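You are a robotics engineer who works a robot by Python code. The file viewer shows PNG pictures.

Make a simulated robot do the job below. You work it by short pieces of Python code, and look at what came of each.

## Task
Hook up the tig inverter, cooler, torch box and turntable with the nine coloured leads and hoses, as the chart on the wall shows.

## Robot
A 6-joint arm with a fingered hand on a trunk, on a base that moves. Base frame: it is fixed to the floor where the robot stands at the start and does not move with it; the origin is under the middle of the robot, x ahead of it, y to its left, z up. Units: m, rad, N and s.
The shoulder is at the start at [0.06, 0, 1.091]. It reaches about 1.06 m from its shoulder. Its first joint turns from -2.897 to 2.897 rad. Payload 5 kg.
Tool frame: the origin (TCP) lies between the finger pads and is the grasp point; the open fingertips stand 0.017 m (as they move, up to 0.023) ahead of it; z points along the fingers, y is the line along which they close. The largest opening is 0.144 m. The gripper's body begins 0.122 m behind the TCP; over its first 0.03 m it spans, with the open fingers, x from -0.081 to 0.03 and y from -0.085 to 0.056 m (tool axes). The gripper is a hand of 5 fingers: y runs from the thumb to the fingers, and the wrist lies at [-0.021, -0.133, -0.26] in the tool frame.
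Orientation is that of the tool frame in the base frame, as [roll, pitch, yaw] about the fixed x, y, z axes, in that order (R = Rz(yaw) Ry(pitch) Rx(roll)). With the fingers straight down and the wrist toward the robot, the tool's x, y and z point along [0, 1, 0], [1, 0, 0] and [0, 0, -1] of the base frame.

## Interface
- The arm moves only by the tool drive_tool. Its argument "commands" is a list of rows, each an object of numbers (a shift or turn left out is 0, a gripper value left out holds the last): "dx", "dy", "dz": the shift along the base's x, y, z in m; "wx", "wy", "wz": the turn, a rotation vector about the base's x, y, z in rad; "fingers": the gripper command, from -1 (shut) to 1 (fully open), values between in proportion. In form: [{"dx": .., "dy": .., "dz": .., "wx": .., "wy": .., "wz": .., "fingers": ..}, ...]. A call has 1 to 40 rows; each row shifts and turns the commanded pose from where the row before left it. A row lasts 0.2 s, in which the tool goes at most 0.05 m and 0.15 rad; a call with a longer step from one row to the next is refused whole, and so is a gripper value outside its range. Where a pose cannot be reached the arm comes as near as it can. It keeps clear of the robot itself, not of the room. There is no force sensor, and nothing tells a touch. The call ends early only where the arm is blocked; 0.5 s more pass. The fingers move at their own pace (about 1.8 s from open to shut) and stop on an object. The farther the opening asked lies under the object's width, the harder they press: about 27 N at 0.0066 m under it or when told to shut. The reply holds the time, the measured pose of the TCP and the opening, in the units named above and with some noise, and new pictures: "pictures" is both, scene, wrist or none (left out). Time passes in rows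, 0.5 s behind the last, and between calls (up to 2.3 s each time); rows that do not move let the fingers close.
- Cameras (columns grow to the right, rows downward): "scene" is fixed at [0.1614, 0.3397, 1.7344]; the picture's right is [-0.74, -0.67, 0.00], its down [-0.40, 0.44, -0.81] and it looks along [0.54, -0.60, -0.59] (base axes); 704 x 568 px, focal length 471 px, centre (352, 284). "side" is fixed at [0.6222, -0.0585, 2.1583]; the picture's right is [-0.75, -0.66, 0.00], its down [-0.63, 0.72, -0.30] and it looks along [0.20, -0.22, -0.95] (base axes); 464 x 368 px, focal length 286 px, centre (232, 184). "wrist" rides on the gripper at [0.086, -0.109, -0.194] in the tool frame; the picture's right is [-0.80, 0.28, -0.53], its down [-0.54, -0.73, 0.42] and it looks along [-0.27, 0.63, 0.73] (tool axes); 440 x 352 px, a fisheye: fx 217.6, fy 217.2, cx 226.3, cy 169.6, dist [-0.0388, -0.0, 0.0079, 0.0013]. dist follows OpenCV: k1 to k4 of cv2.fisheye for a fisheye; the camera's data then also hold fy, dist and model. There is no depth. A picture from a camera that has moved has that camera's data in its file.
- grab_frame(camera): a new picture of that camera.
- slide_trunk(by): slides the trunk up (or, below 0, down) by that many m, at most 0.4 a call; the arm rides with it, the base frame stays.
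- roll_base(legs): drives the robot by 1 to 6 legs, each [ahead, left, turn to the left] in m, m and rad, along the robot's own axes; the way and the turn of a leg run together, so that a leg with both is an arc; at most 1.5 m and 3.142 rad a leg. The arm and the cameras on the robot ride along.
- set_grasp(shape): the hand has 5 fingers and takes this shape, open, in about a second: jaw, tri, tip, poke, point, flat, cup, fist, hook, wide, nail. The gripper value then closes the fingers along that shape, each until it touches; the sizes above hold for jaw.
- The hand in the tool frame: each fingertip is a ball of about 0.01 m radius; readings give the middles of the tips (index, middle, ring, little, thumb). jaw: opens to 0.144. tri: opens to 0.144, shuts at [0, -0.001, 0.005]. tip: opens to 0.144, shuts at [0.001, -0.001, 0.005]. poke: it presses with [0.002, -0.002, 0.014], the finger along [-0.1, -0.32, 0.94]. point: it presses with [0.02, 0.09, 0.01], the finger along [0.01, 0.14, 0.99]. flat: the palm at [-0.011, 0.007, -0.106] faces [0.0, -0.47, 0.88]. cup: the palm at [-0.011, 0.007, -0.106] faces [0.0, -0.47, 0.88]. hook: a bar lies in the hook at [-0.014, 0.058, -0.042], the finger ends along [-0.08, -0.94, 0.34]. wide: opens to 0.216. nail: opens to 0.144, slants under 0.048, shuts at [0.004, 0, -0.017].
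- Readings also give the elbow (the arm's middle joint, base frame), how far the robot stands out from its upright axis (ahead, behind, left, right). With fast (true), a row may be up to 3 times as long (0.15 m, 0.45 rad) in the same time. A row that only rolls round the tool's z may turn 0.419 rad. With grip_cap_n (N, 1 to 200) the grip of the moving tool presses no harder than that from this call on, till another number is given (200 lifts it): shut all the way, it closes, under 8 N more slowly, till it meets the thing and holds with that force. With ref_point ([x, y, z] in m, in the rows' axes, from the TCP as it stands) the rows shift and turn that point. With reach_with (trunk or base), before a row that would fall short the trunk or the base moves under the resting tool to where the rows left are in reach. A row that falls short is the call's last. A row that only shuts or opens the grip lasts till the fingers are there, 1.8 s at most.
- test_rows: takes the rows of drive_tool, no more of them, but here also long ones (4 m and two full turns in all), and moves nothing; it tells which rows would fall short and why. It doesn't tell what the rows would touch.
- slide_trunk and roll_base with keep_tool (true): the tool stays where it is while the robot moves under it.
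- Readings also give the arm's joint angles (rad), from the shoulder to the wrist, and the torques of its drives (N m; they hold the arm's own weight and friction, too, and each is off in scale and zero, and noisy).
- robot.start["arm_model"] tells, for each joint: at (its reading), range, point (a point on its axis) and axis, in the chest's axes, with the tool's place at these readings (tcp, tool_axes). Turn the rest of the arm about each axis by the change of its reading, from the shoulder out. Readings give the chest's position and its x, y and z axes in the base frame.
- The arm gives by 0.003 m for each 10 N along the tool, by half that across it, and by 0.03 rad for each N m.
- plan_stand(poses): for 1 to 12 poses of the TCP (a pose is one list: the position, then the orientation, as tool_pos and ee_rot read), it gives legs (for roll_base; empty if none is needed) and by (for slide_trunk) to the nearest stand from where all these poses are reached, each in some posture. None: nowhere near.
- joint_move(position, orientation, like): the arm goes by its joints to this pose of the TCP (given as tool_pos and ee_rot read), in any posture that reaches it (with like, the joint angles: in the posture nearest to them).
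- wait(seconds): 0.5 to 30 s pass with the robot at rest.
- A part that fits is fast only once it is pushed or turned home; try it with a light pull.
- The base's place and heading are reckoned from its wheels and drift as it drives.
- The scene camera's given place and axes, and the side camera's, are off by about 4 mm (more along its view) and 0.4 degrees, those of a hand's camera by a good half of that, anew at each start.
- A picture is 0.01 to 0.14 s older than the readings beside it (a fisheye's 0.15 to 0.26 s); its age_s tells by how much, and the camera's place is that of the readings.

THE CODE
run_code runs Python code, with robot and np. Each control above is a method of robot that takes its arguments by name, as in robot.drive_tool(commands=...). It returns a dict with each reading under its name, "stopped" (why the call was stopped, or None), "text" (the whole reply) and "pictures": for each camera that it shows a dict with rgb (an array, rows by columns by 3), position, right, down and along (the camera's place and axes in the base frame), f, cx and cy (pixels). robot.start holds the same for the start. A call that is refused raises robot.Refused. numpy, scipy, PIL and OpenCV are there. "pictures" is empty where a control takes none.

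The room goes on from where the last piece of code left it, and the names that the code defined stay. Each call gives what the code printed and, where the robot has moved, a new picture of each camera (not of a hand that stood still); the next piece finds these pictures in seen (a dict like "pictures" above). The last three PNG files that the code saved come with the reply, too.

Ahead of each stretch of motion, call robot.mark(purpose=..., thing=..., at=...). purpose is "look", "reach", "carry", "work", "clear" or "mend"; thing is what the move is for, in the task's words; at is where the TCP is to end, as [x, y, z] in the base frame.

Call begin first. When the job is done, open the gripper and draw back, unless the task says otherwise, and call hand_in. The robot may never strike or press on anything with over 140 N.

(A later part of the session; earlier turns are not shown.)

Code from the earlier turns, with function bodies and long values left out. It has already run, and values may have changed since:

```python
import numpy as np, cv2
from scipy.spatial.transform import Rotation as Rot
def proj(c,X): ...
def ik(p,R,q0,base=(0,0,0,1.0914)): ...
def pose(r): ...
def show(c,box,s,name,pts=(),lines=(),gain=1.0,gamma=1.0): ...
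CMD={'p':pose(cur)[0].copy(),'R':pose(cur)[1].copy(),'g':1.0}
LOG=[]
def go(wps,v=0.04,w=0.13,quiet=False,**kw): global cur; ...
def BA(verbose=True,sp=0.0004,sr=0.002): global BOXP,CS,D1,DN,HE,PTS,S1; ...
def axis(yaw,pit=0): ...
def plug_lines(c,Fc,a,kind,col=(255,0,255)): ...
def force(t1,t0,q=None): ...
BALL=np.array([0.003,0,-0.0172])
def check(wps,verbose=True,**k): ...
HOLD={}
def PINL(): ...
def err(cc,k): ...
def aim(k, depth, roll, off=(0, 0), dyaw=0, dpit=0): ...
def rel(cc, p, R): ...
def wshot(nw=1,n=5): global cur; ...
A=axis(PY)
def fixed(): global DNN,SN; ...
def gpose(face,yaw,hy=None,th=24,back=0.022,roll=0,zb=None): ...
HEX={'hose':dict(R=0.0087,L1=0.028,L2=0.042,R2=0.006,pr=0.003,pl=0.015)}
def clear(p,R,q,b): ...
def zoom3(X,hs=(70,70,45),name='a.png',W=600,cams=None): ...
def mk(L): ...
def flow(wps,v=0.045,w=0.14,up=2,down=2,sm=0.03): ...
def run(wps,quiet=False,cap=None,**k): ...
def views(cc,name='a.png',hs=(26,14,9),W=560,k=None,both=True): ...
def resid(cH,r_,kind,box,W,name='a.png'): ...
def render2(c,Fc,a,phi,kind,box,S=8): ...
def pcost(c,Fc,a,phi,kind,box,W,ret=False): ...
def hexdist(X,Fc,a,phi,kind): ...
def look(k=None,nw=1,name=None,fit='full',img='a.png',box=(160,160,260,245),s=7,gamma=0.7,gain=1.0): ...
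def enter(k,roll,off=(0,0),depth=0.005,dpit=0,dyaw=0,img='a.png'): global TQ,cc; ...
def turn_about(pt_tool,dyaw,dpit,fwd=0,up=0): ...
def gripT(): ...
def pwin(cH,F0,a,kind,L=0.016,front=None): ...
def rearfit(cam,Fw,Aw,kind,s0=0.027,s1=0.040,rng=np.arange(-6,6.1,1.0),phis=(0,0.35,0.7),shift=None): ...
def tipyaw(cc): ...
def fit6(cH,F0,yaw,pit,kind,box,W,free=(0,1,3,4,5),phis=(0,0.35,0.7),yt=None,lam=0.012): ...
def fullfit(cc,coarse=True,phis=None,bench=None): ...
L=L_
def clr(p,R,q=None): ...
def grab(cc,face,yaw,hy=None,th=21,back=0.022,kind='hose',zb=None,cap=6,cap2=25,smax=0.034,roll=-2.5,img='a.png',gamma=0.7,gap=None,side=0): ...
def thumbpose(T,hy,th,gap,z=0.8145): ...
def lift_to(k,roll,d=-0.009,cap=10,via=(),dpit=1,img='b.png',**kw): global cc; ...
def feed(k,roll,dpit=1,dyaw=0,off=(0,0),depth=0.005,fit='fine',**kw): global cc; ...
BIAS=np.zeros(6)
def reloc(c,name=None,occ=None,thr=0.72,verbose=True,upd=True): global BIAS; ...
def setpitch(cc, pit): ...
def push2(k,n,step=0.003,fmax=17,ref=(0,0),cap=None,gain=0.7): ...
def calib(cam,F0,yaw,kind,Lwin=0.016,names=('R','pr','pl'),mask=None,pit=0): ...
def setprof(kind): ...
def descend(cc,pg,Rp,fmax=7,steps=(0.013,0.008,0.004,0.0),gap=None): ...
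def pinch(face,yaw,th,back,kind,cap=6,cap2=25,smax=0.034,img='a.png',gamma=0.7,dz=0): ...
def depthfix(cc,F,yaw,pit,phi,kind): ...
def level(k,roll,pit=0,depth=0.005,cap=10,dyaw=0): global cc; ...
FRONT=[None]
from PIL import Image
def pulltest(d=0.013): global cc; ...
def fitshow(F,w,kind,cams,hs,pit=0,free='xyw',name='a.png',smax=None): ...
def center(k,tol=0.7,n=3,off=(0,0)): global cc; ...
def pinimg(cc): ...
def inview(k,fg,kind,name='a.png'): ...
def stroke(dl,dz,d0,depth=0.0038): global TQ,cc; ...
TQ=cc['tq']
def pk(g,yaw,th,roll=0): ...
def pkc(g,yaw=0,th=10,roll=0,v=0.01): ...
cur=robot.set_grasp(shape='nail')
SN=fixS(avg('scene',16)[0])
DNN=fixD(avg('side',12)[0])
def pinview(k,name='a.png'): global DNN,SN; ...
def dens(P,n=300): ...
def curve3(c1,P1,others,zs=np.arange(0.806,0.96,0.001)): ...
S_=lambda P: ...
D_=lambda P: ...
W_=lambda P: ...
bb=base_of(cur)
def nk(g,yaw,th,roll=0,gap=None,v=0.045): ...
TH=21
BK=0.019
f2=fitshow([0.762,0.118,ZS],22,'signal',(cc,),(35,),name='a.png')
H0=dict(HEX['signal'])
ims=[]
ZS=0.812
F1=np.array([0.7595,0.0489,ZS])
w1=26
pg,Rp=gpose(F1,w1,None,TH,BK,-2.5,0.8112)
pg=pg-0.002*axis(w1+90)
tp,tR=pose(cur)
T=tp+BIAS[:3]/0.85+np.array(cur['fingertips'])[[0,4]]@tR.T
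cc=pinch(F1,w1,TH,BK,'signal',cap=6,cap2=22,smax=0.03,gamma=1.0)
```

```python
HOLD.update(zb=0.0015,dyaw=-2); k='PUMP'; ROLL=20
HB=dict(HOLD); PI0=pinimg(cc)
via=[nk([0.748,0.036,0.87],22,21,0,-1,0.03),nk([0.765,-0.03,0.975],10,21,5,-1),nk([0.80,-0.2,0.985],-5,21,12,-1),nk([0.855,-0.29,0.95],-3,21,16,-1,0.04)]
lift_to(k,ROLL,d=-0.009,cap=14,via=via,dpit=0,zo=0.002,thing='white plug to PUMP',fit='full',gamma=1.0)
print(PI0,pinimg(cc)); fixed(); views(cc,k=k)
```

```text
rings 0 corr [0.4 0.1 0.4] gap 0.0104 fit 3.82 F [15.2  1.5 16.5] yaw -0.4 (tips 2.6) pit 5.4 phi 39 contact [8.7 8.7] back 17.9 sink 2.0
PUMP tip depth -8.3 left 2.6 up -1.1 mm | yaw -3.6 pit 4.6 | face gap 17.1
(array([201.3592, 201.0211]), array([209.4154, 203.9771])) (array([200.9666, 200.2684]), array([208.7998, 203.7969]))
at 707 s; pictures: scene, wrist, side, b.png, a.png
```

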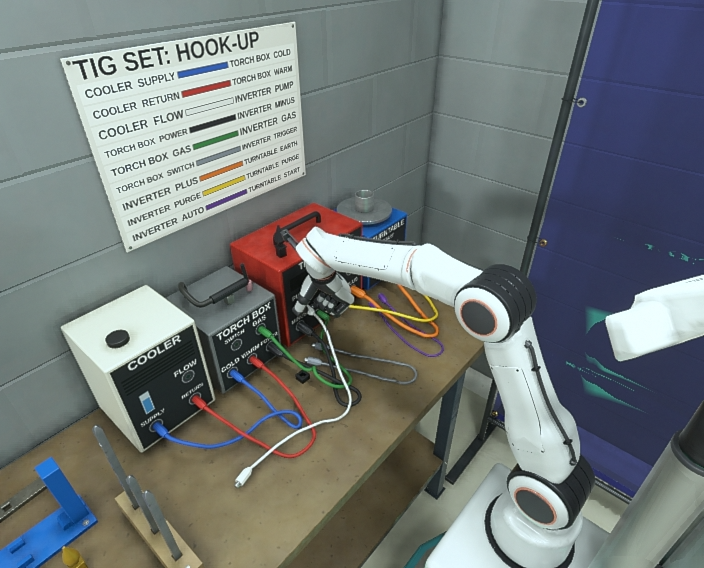

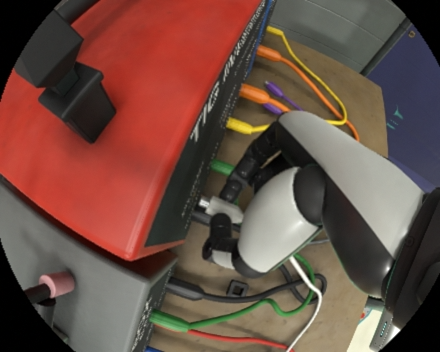

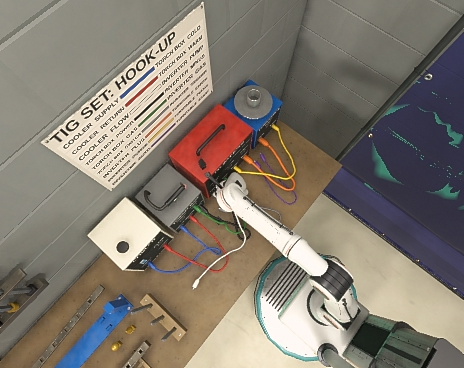

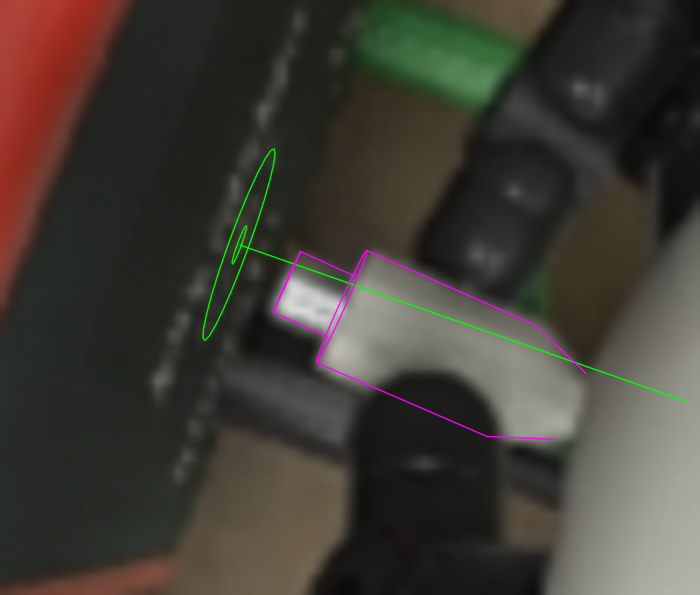

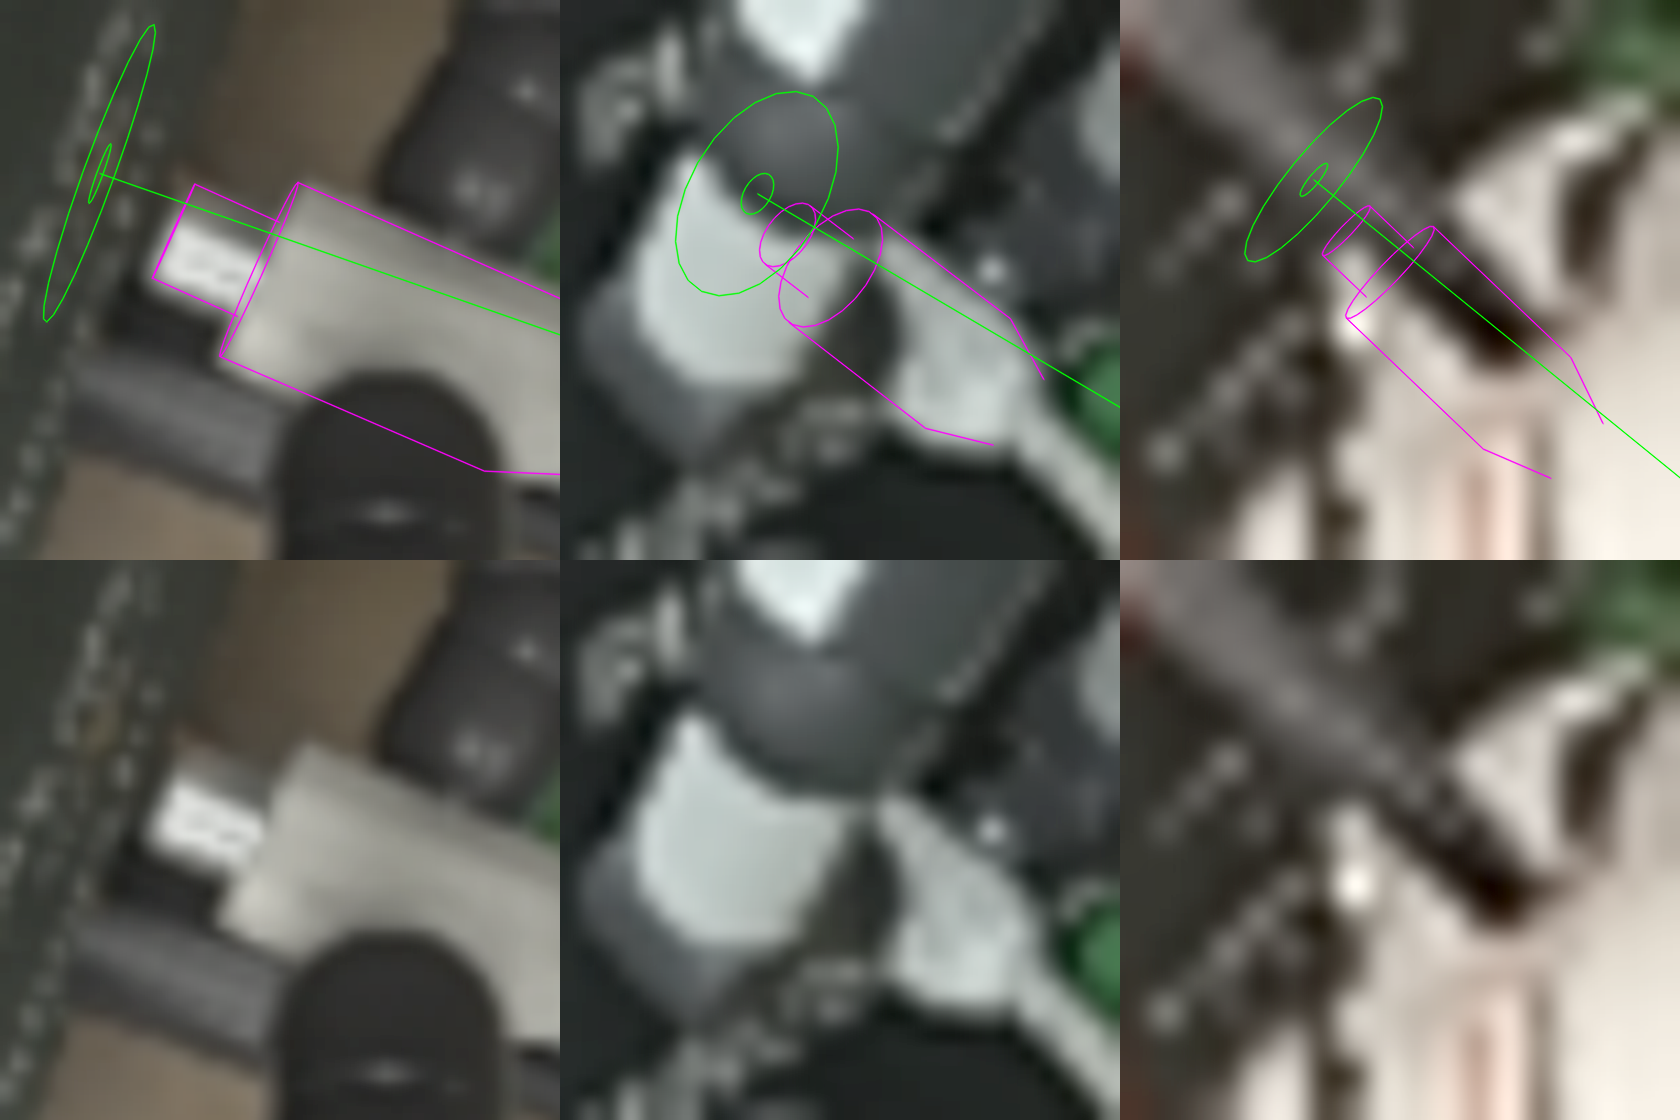

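```python
robot.mark(purpose='work',thing='white plug into PUMP',at=aim(k,PINL(),ROLL)[0].tolist())
go([rel(cc,*aim(k,-0.0055,ROLL,(-0.0003,0.0003),0,1.5))+(None,0.004)],quiet=True)
cc=look(k,fit='fine',img='b.png',gamma=1.0); print(pinimg(cc)); fixed(); views(cc,k=k)
```

```text
rings 0 corr [0.4 0.1 0.4] gap 0.0104 fit 2.44 F [15.4  1.6 16.8] yaw -0.3 (tips 2.6) pit 5.7 phi 35 contact [8.7 8.7] back 18.0 sink 1.8
PUMP tip depth -5.8 left -1.0 up 0.9 mm | yaw 0.0 pit 1.9 | face gap 14.6
(array([200.876 , 200.1291]), array([208.7191, 203.6606]))
at 708 s; pictures: scene, wrist, side, b.png, a.png
```

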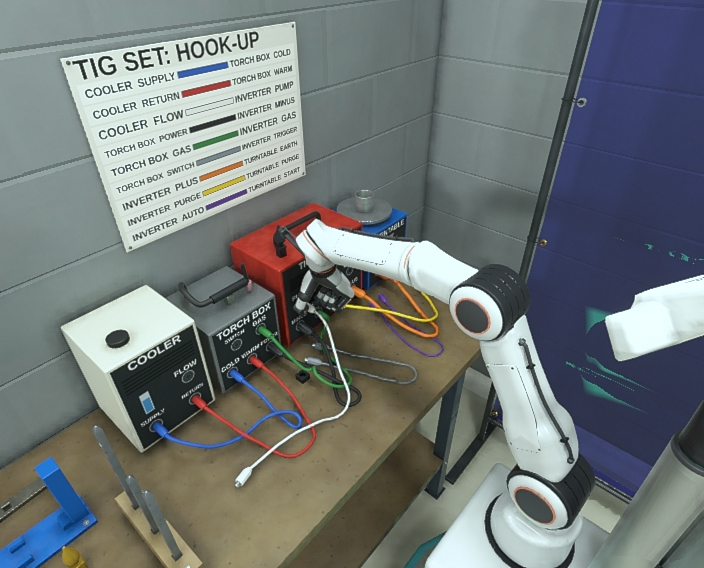

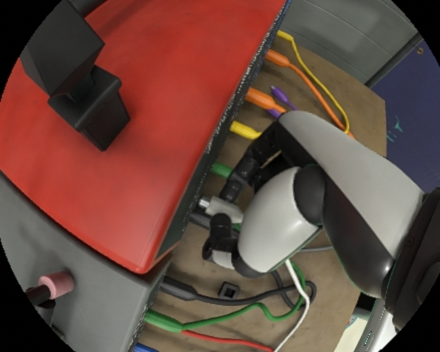

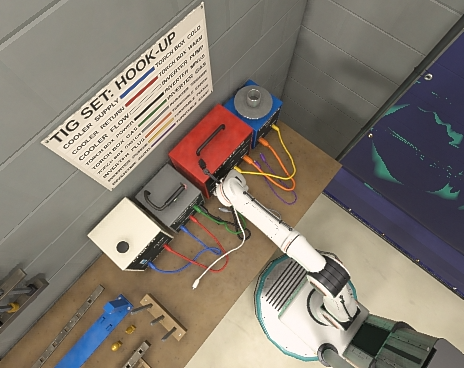

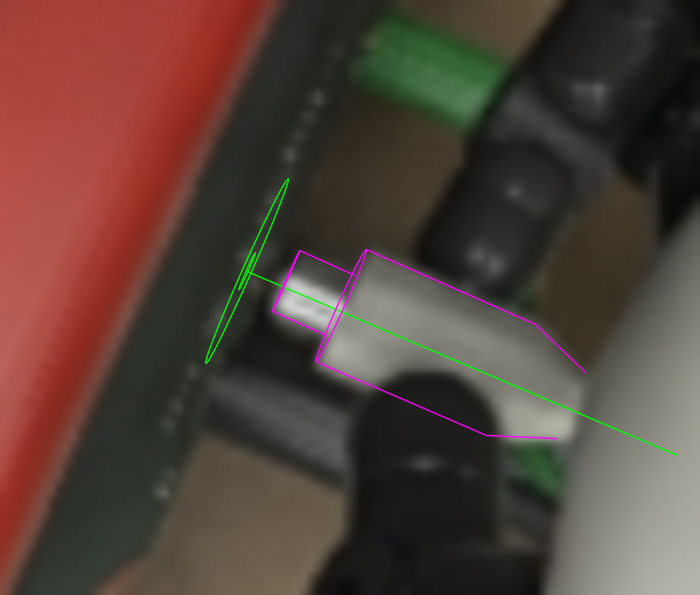

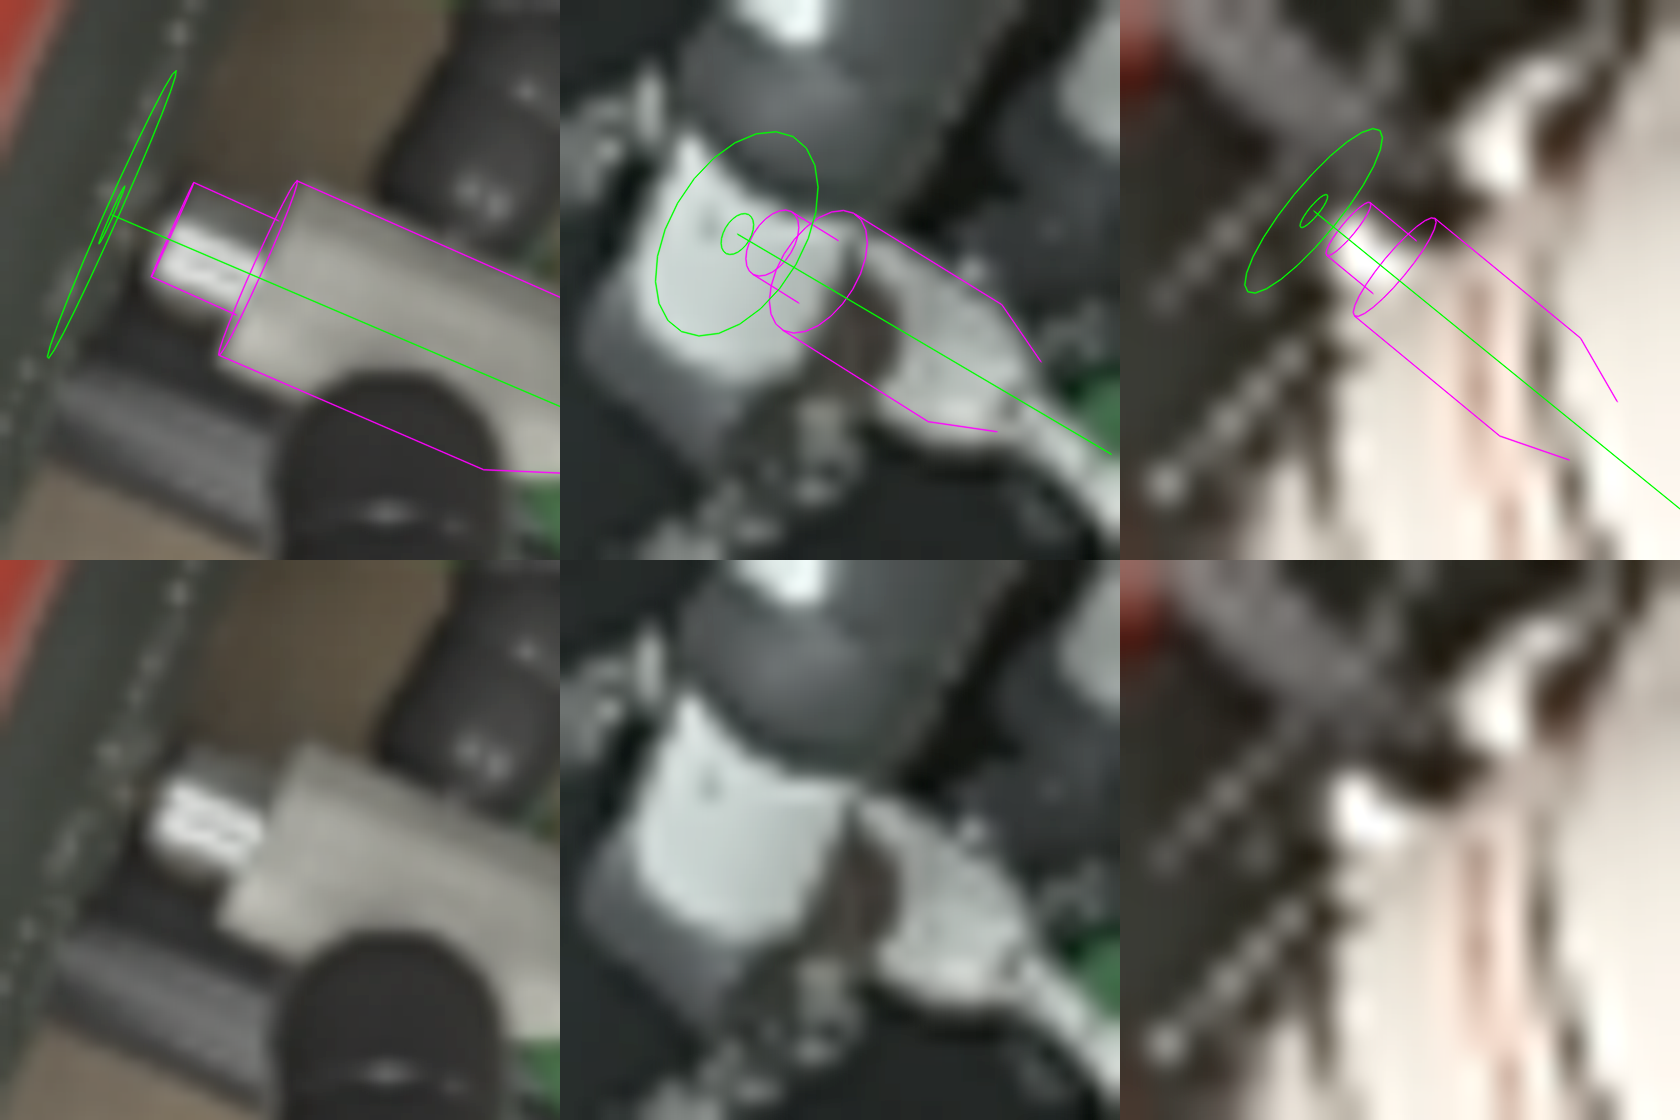

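```python
stroke(0.0007,-0.0002,-0.0058,0.004)
```

```text
rings 0 corr [0.4 0.1 0.4] gap 0.0105 PUMP tip depth 4.6 left -2.3 up 0.4 mm | yaw 0.0 pit 1.9 | face gap 4.2
[-2.7 -0.7 -1.4]
at 710 s; pictures: scene, wrist, side, a.png
```

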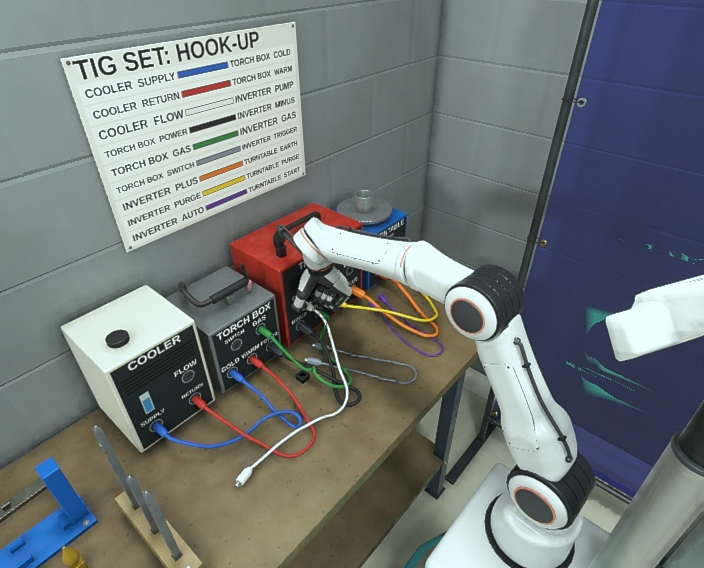

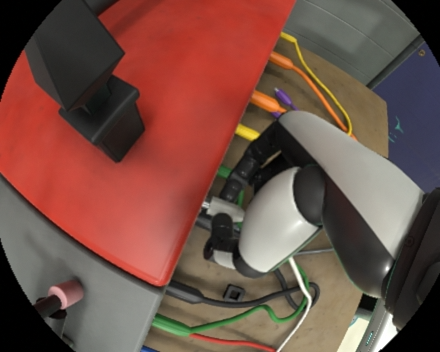

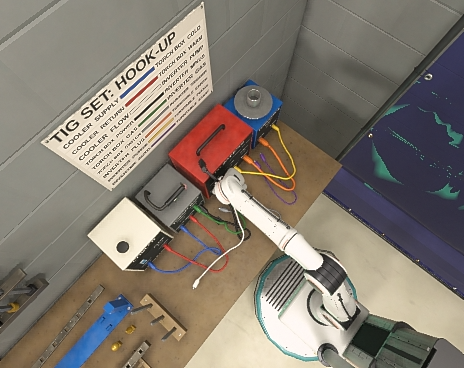

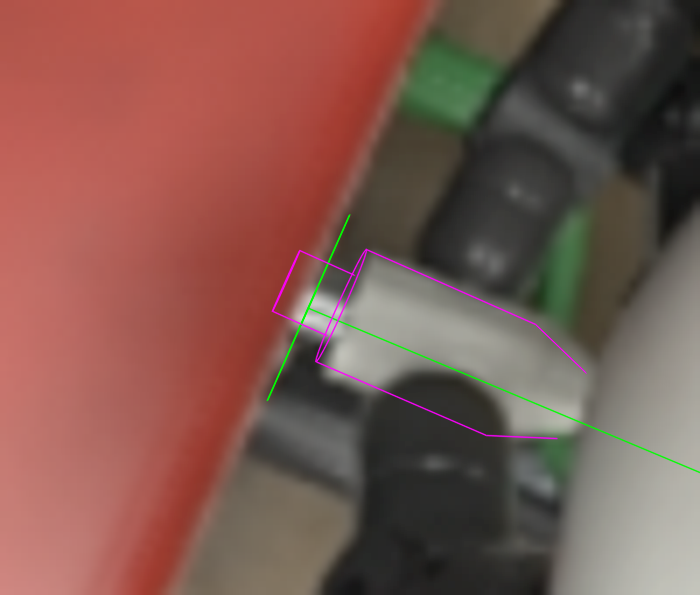

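```python
HS=dict(HOLD); FRONT[0]=0.004; fullfit(cc,False,(HOLD['phi'],)); FRONT[0]=None; err(cc,k); fixed(); views(cc,k=k,hs=(20,14,9)); print(cc['tips'][[0,4]], [ (np.round((l[2]-l[1])*1e3,1)) for l in LOG[-3:]])
```

```text
fit 3.24 F [14.6  2.6 17.5] yaw 2.9 (tips 6.3) pit 5.6 phi 36 contact [8.8 8.8] back 17.2 sink 0.4
PUMP tip depth 3.8 left -1.2 up 1.6 mm | yaw 3.0 pit 2.9 | face gap 5.0
[[ 0.0049  0.0147 -0.0146]
 [ 0.002  -0.02   -0.0177]] [array([0.5, 6.8, 0.6]), array([-0.7,  5.4,  0.8]), array([0.3, 3.1, 0.2])]
at 710 s; pictures: a.png
```

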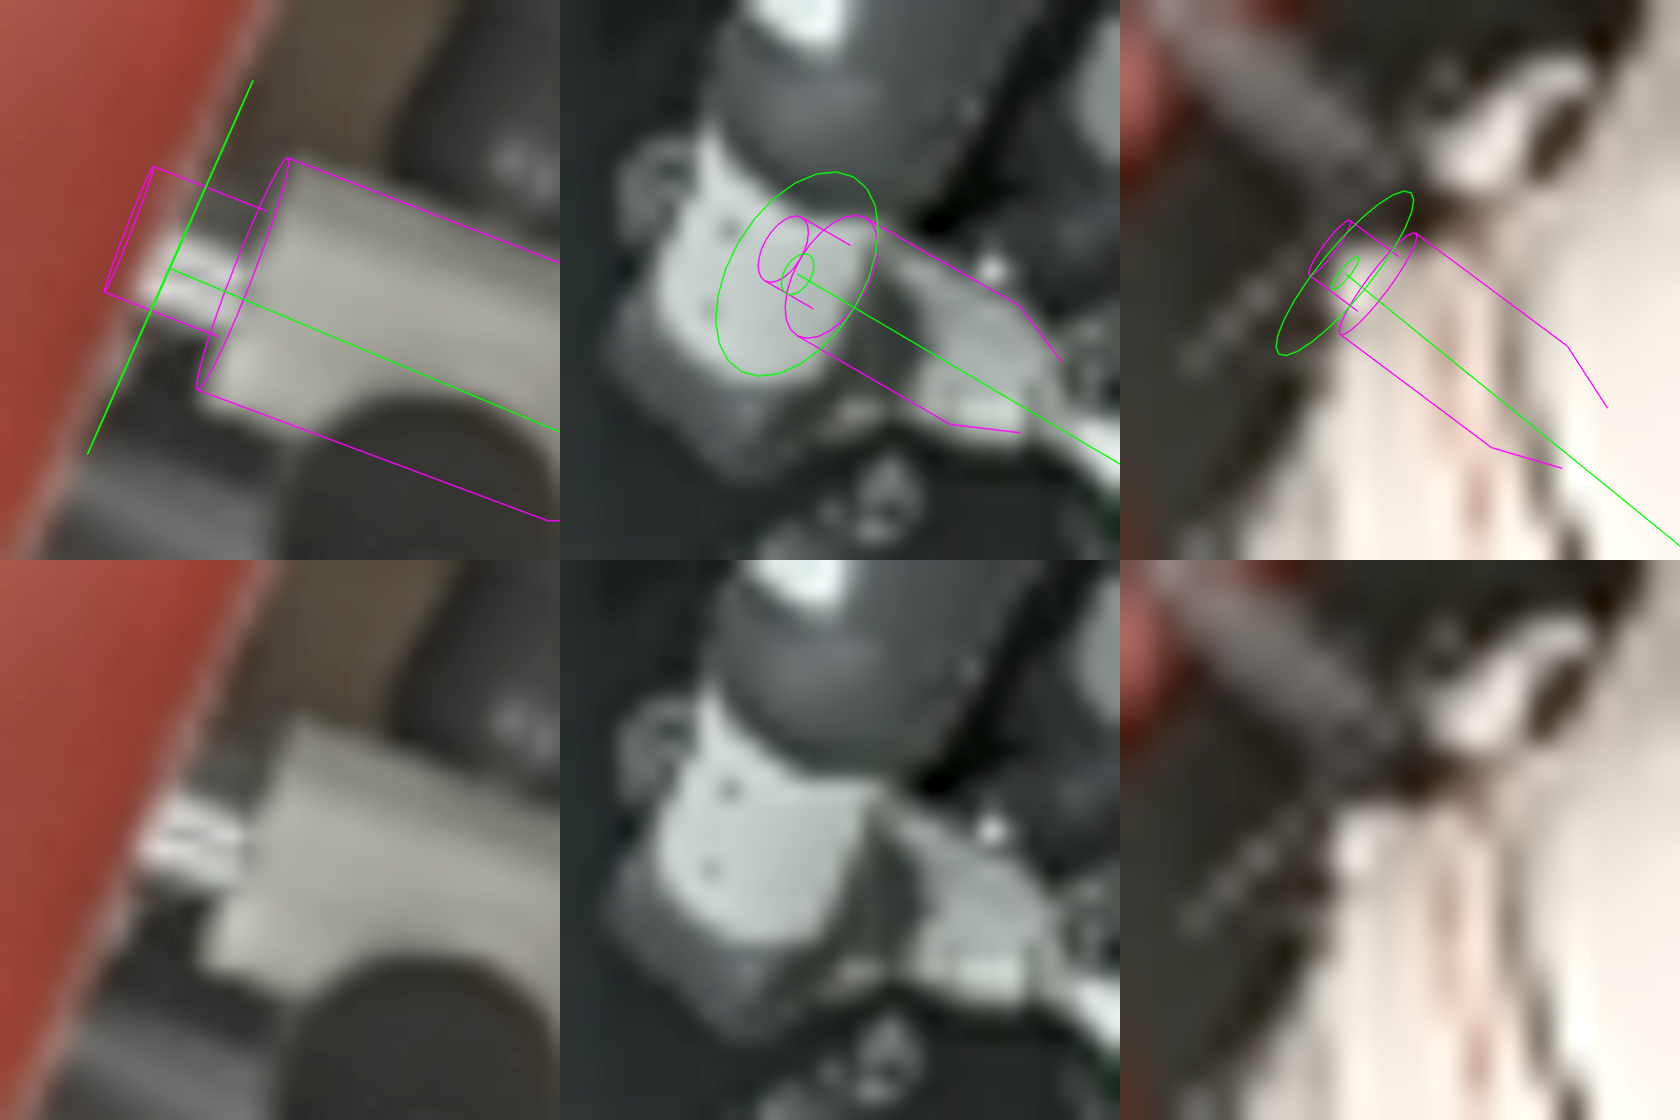

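```python
HOLD.update(HS); push2(k,3,0.0025,15,ref=(0,0.0),cap=25)
cc=look(k,fit=None,img='a.png',gamma=1.0)
```

```text
[-25.8  -8.3  -9.5] off [-2.6 -0.5] face gap 6.4 gap 0.0096
rings 0 corr [0.4 0.1 0.4] gap 0.0094 PUMP tip depth 7.6 left -2.1 up 1.7 mm | yaw -0.3 pit 1.9 | face gap 1.2
at 711 s; pictures: scene, wrist, side, a.png
```

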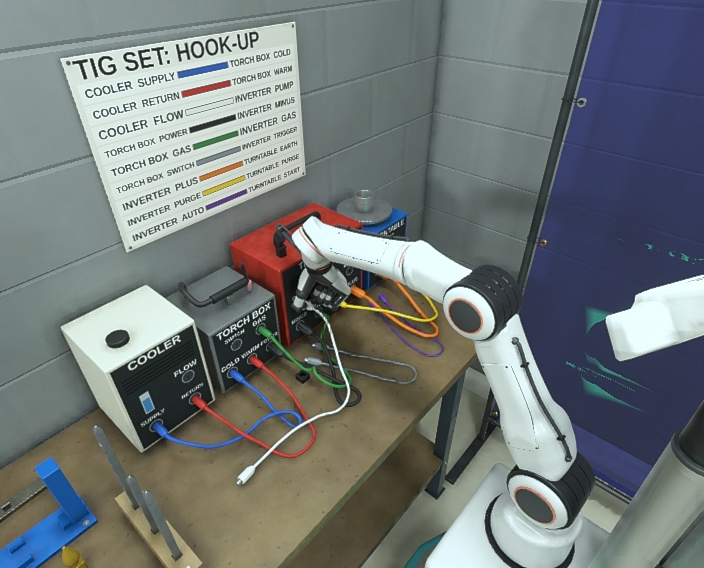

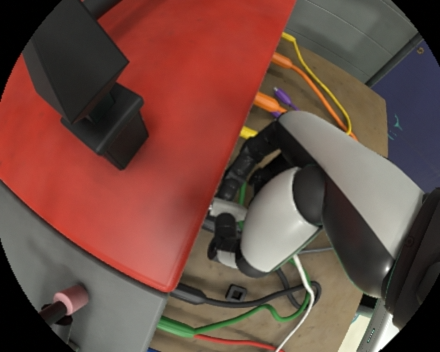

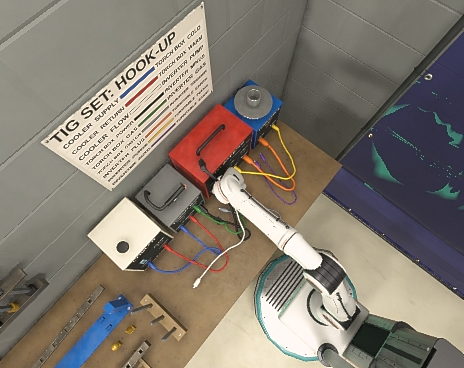

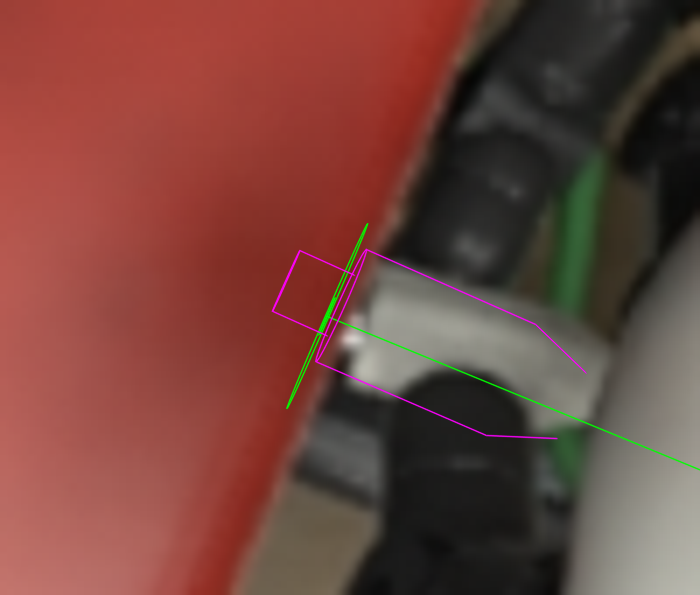

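```python
print(force(cc['tq'],TQ), cc['tips'][[0,4]], [(round(l[0],1),np.round(l[1]*1e3,1),np.round((l[2]-l[1])*1e3,1)) for l in LOG[-3:]], np.round((cc['tp0']-CMD['p'])*1e3,1), np.degrees(Rot.from_matrix(cc['tR']@CMD['R'].T).as_rotvec()).round(1))
print(cur['text'])
inview(k,0.005,'signal')
```

```text
[-3.  -3.1  0.8] [[ 0.0042  0.0138 -0.015 ]
 [-0.0005 -0.0187 -0.0188]] [(707.8, array([ 912.2, -307. ,  920.8]), array([-0.7,  5.4,  0.8])), (709.7, array([ 922. , -306.1,  920.6]), array([0.3, 3.1, 0.2])), (710.8, array([ 924.4, -304.5,  921. ]), array([-4.2,  0.8, -4.4]))] [1.  2.4 1.3] [ 0.3 -0.1 -0.5]
time: 711.4
tool_pos: [0.9257, -0.3024, 0.9229]
ee_rot: [-2.77, -0.285, -0.078]
finger_gap: 0.0094
shape: nail
fingertips: [[0.0042, 0.0138, -0.015], [-0.0129, -0.0042, -0.0828], [-0.0355, -0.0069, -0.0927], [-0.052, -0.0072, -0.0997], [-0.0005, -0.0187, -0.0188]]
joint angles: [0.054, 0.463, 0.0, 1.337, -0.679, 1.281, 1.403]
joint torques: [-1.93, -33.01, 1.43, -15.23, -0.45, -1.95, -0.32]
elbow: [0.4205, -0.2453, 1.2522]
trunk travel left (down, up): [-0.36, 0.23]
robot x, y, heading: [0.1619, -0.2373, 0.013]
stands out: [0.798, 0.319, 0.319, 0.319]
chest position: [0.1644, -0.2379, 0.9511]
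chest axes: [[1.0, 0.0097, -0.0011], [-0.0097, 1.0, -0.0001], [0.0011, 0.0001, 1.0]]
[[-0.0176, -0.0169, -0.0042], [-0.0241, 0.0126, 0.0092]] [1.3 2.1 1.9]
at 711 s; pictures: a.png
```

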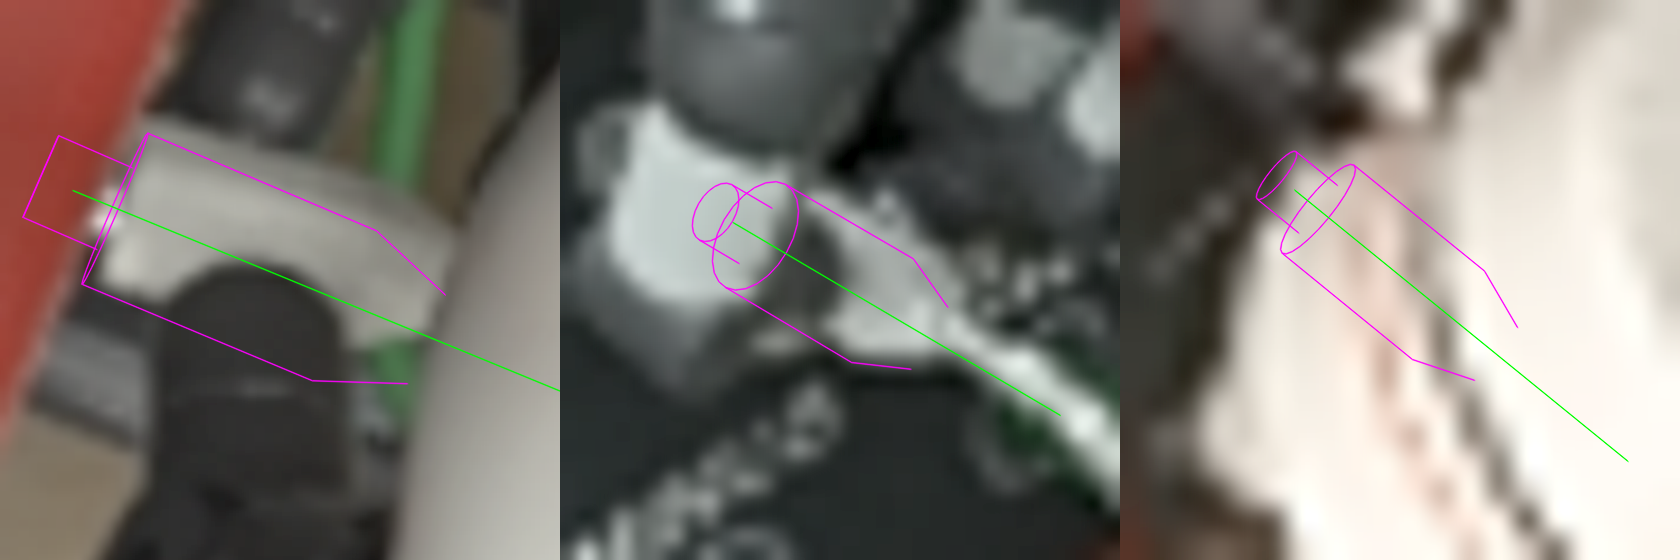

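```python
def square(dyaw=0,dl=0,dz=0,da=0,dpit=0,cap=None):
    # turn the hand about the pinch point and shift it
    g=CMD['p']+CMD['R']@BALL; Q=Rot.from_rotvec(np.radians(dyaw)*np.array([0,0,1.])-np.radians(dpit)*L).as_matrix(); R=Q@CMD['R']
    path=[(g+L*dl+A*da+[0,0,dz]-R@BALL,R,-1,0.002)]; assert check(path,verbose=False)
    go(path,w=0.05,quiet=True,**({} if cap is None else dict(grip_cap_n=cap)))
def state(fg=0.004,name='a.png'):
    global cc
    cc=reloc(wshot(),verbose=False); print('force',force(cc['tq'],TQ),'gap',cc['gap'],end=' '); inview(k,fg,HOLD['kind'],name)
p,R=CMD['p'],CMD['R']; Q=Rot.from_euler('z',-10,degrees=True).as_matrix(); g=p+R@BALL
q0=np.array(cur['joint angles']); print(sorted(clear(g+A*0.006-Q@R@BALL,Q@R,q0,bb).items(),key=lambda a:a[1])[:4])
```

```text
[('cam-finial', np.float64(0.00209741786537403)), ('thumb-inv', np.float64(0.01049072873548098)), ('knuckle-inv', np.float64(0.025456298435035957)), ('thumb-torch', np.float64(0.04127204234495944))]
at 711 s; pictures: none, as the robot has not moved
```

```python
print(cc['position'], sorted(clear(p,R,q0,bb).items(),key=lambda a:a[1])[:3])
for dr in (-16,-12,-8,8,14):
    R2=Rot.from_rotvec(np.radians(dr)*A).as_matrix()@Q@R; p2=g+A*0.008-R2@BALL; q,e=ik(p2,R2,q0,bb)
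    print(dr,(p2+R2@[0.09,-0.116,-0.203]).round(3),{a:round(v*1e3) for a,v in sorted(clear(p2,R2,q,bb).items(),key=lambda a:a[1])[:4]})
zoom3([0.96,-0.28,1.14],hs=(35,25),cams=(SN,DNN),name='a.png')
```

```text
[ 0.9467 -0.2727  1.159 ] [('cam-finial', np.float64(0.015504756183549812)), ('knuckle-inv', np.float64(0.01888419373248897)), ('thumb-inv', np.float64(0.021676525412781332))]
-16 [ 0.962 -0.213  1.149] {'thumb-inv': 9, 'thumb-torch': 23, 'knuckle-inv': 24, 'cam-torchcap': 43}
-12 [ 0.962 -0.228  1.156] {'thumb-inv': 9, 'knuckle-inv': 24, 'thumb-torch': 26, 'cam-finial': 38}
-8 [ 0.963 -0.243  1.161] {'thumb-inv': 9, 'knuckle-inv': 23, 'cam-finial': 24, 'thumb-torch': 30}
8 [ 0.964 -0.308  1.171] {'cam-finial': -2, 'thumb-inv': 8, 'knuckle-inv': 23, 'thumb-finial': 42}
14 [ 0.964 -0.332  1.169] {'thumb-inv': 8, 'cam-finial': 13, 'knuckle-inv': 23, 'thumb-finial': 42}
at 711 s; pictures: a.png
```

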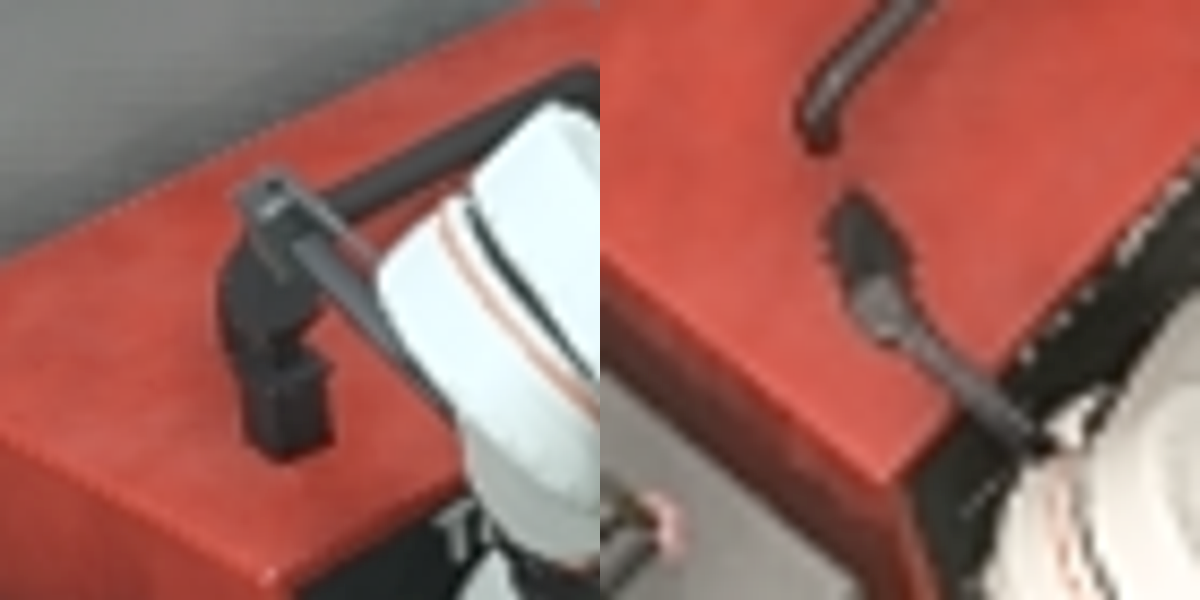

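```python
def square(dyaw=0,dl=0,dz=0,da=0,dpit=0,droll=0,cap=None):
    # turn the hand about the pinch point and shift it
    B=np.array(cur['fingertips'])[[0,4]].mean(0); g=CMD['p']+CMD['R']@B
    Q=Rot.from_rotvec(np.radians(droll)*A).as_matrix()@Rot.from_rotvec(np.radians(dyaw)*np.array([0,0,1.])-np.radians(dpit)*L).as_matrix(); R=Q@CMD['R']
    path=[(g+L*dl+A*da+[0,0,dz]-R@B,R,-1,0.002)]; assert check(path,verbose=False)
    go(path,w=0.05,quiet=True,**({} if cap is None else dict(grip_cap_n=cap)))
square(dyaw=-8,dl=0.003,droll=-10,dz=-0.0003); state()
```

```text
force [ 2.3 -3.   0.2] gap 0.0097 [[-0.0184, -0.0155, -0.0011], [-0.0238, 0.0158, 0.0052]] [2.6 0.9 1.3]
at 713 s; pictures: scene, wrist, side, a.png
```

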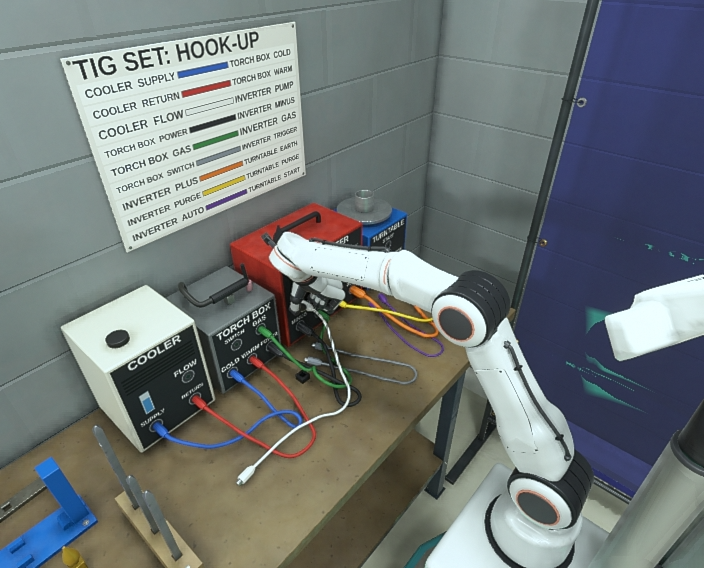

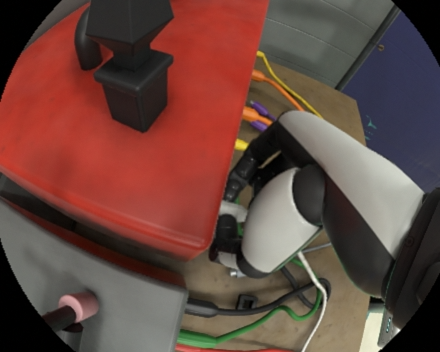

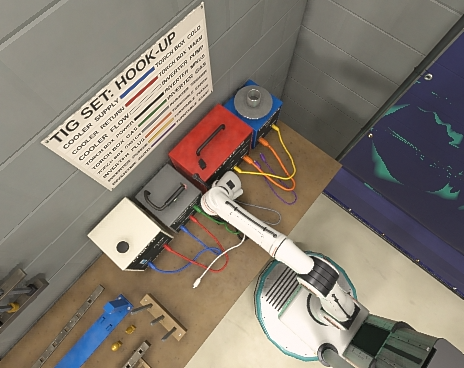

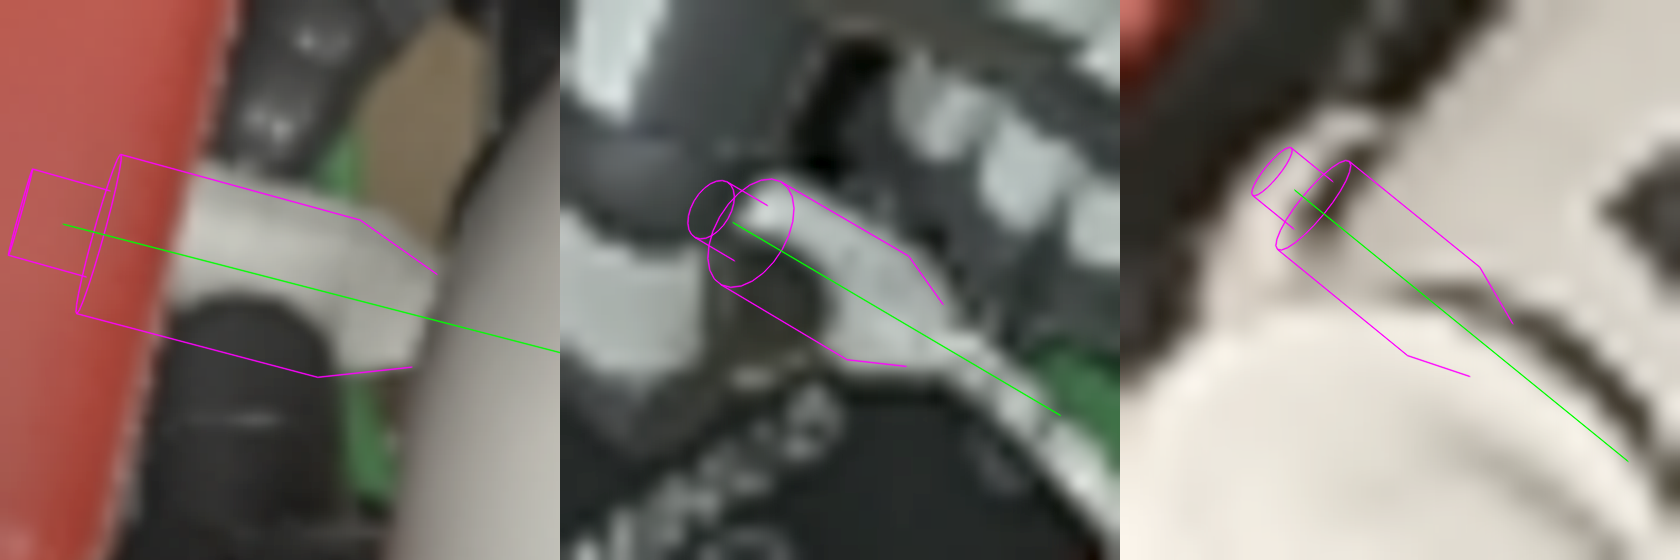

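```python
def push3(n,step=0.0025,fmax=16,ref=(0.0,0.002),gain=0.6,dyaw=0):
    global cur
    for i in range(n):
        p,R=pose(cur); T=p+BIAS[:3]/0.85+np.array(cur['fingertips'])[[0,4]]@R.T-PTS[k]; g=T.mean(0)
        cor=-np.clip(gain*(np.array([g@L,g[2]])-ref),-0.0012,0.0012)
        square(dyaw=dyaw,dl=cor[0],dz=cor[1],da=step); f=force(cur['joint torques'],TQ)
        p,R=pose(cur); T=p+BIAS[:3]/0.85+np.array(cur['fingertips'])[[0,4]]@R.T-PTS[k]
        print(f,'tips depth',(T@A*1e3).round(1),'mid l,z',np.round([T.mean(0)@L*1e3,T.mean(0)[2]*1e3],1),'toolx',np.array(cur['fingertips'])[[0,4],0],'gap',cur['finger_gap'])
        if f[0]<-fmax: break
TQ=cc['tq']; print(cc['tips'][[0,4]]); push3(3,ref=(0.0006,0.002),fmax=12); state(0.0)
```

```text
[[ 0.0044  0.0129 -0.0157]
 [-0.0036 -0.0183 -0.0191]]
[-3.1 -3.5  1. ] tips depth [-18.2 -23.3] mid l,z [-0.9  1.8] toolx [ 0.0044 -0.0038] gap 0.0098
[-5.2 -5.6 -0.6] tips depth [-17.  -23.3] mid l,z [-1.4  0.1] toolx [ 0.0044 -0.005 ] gap 0.0099
[-7.1 -8.1 -1.4] tips depth [-14.3 -21.8] mid l,z [-1.2  1.8] toolx [ 0.0044 -0.0061] gap 0.0099
force [-7.3 -7.8 -1.5] gap 0.0099 [[-0.0144, -0.0165, -0.0012], [-0.0225, 0.0137, 0.005]] [-0.8 -2.2 -0.3]
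at 716 s; pictures: scene, wrist, side, a.png
```

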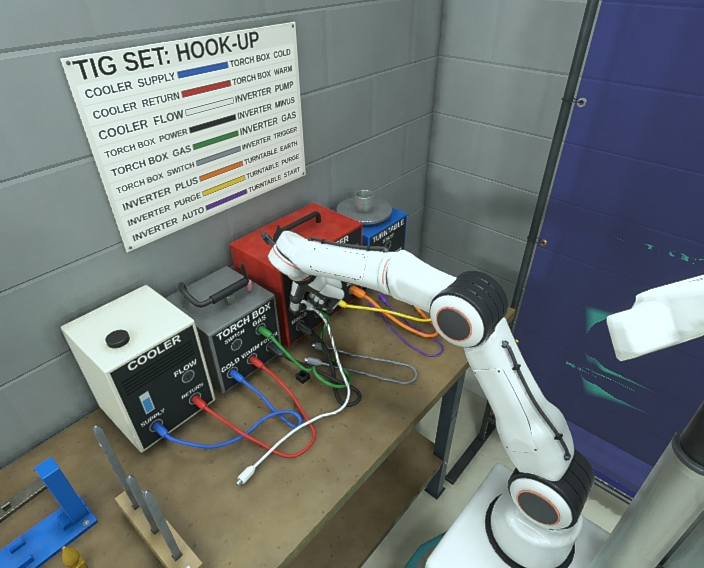

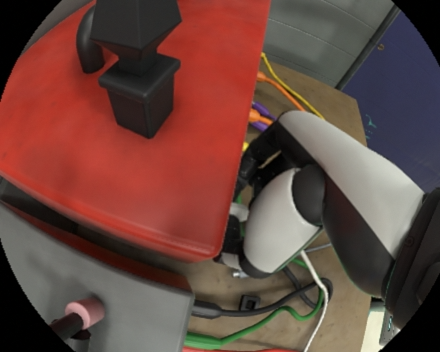

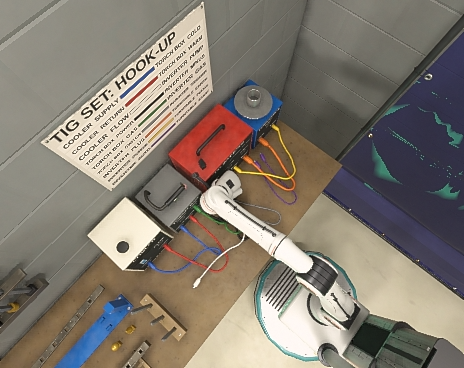

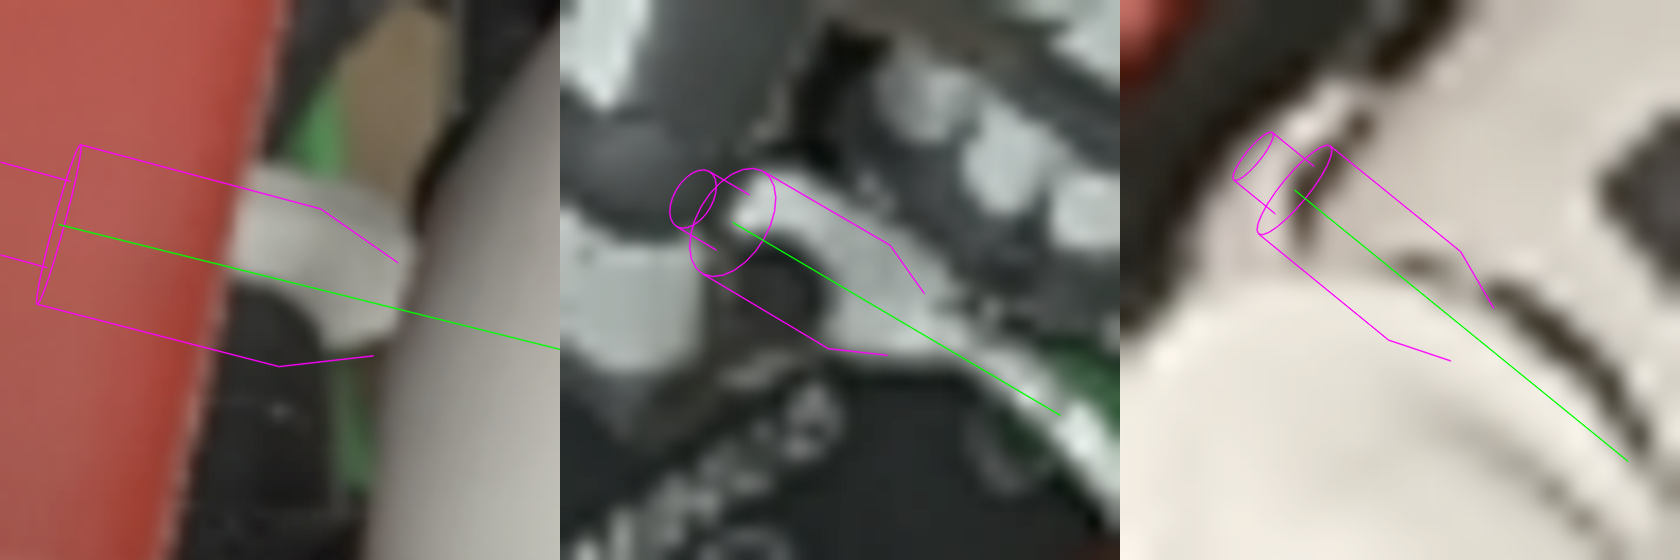

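```python
square(dyaw=-3,dl=0.003,dz=0.002,da=0.0); state(0.0); print(cc['tips'][[0,4]])
```

```text
force [-6.7 -9.9 -3.2] gap 0.0097 [[-0.0159, -0.017, -0.0001], [-0.0215, 0.0162, 0.0053]] [-2.3 -3.1 -1. ]
[[ 0.0051  0.015  -0.0157]
 [-0.0055 -0.0173 -0.0188]]
at 717 s; pictures: scene, wrist, side, a.png
```

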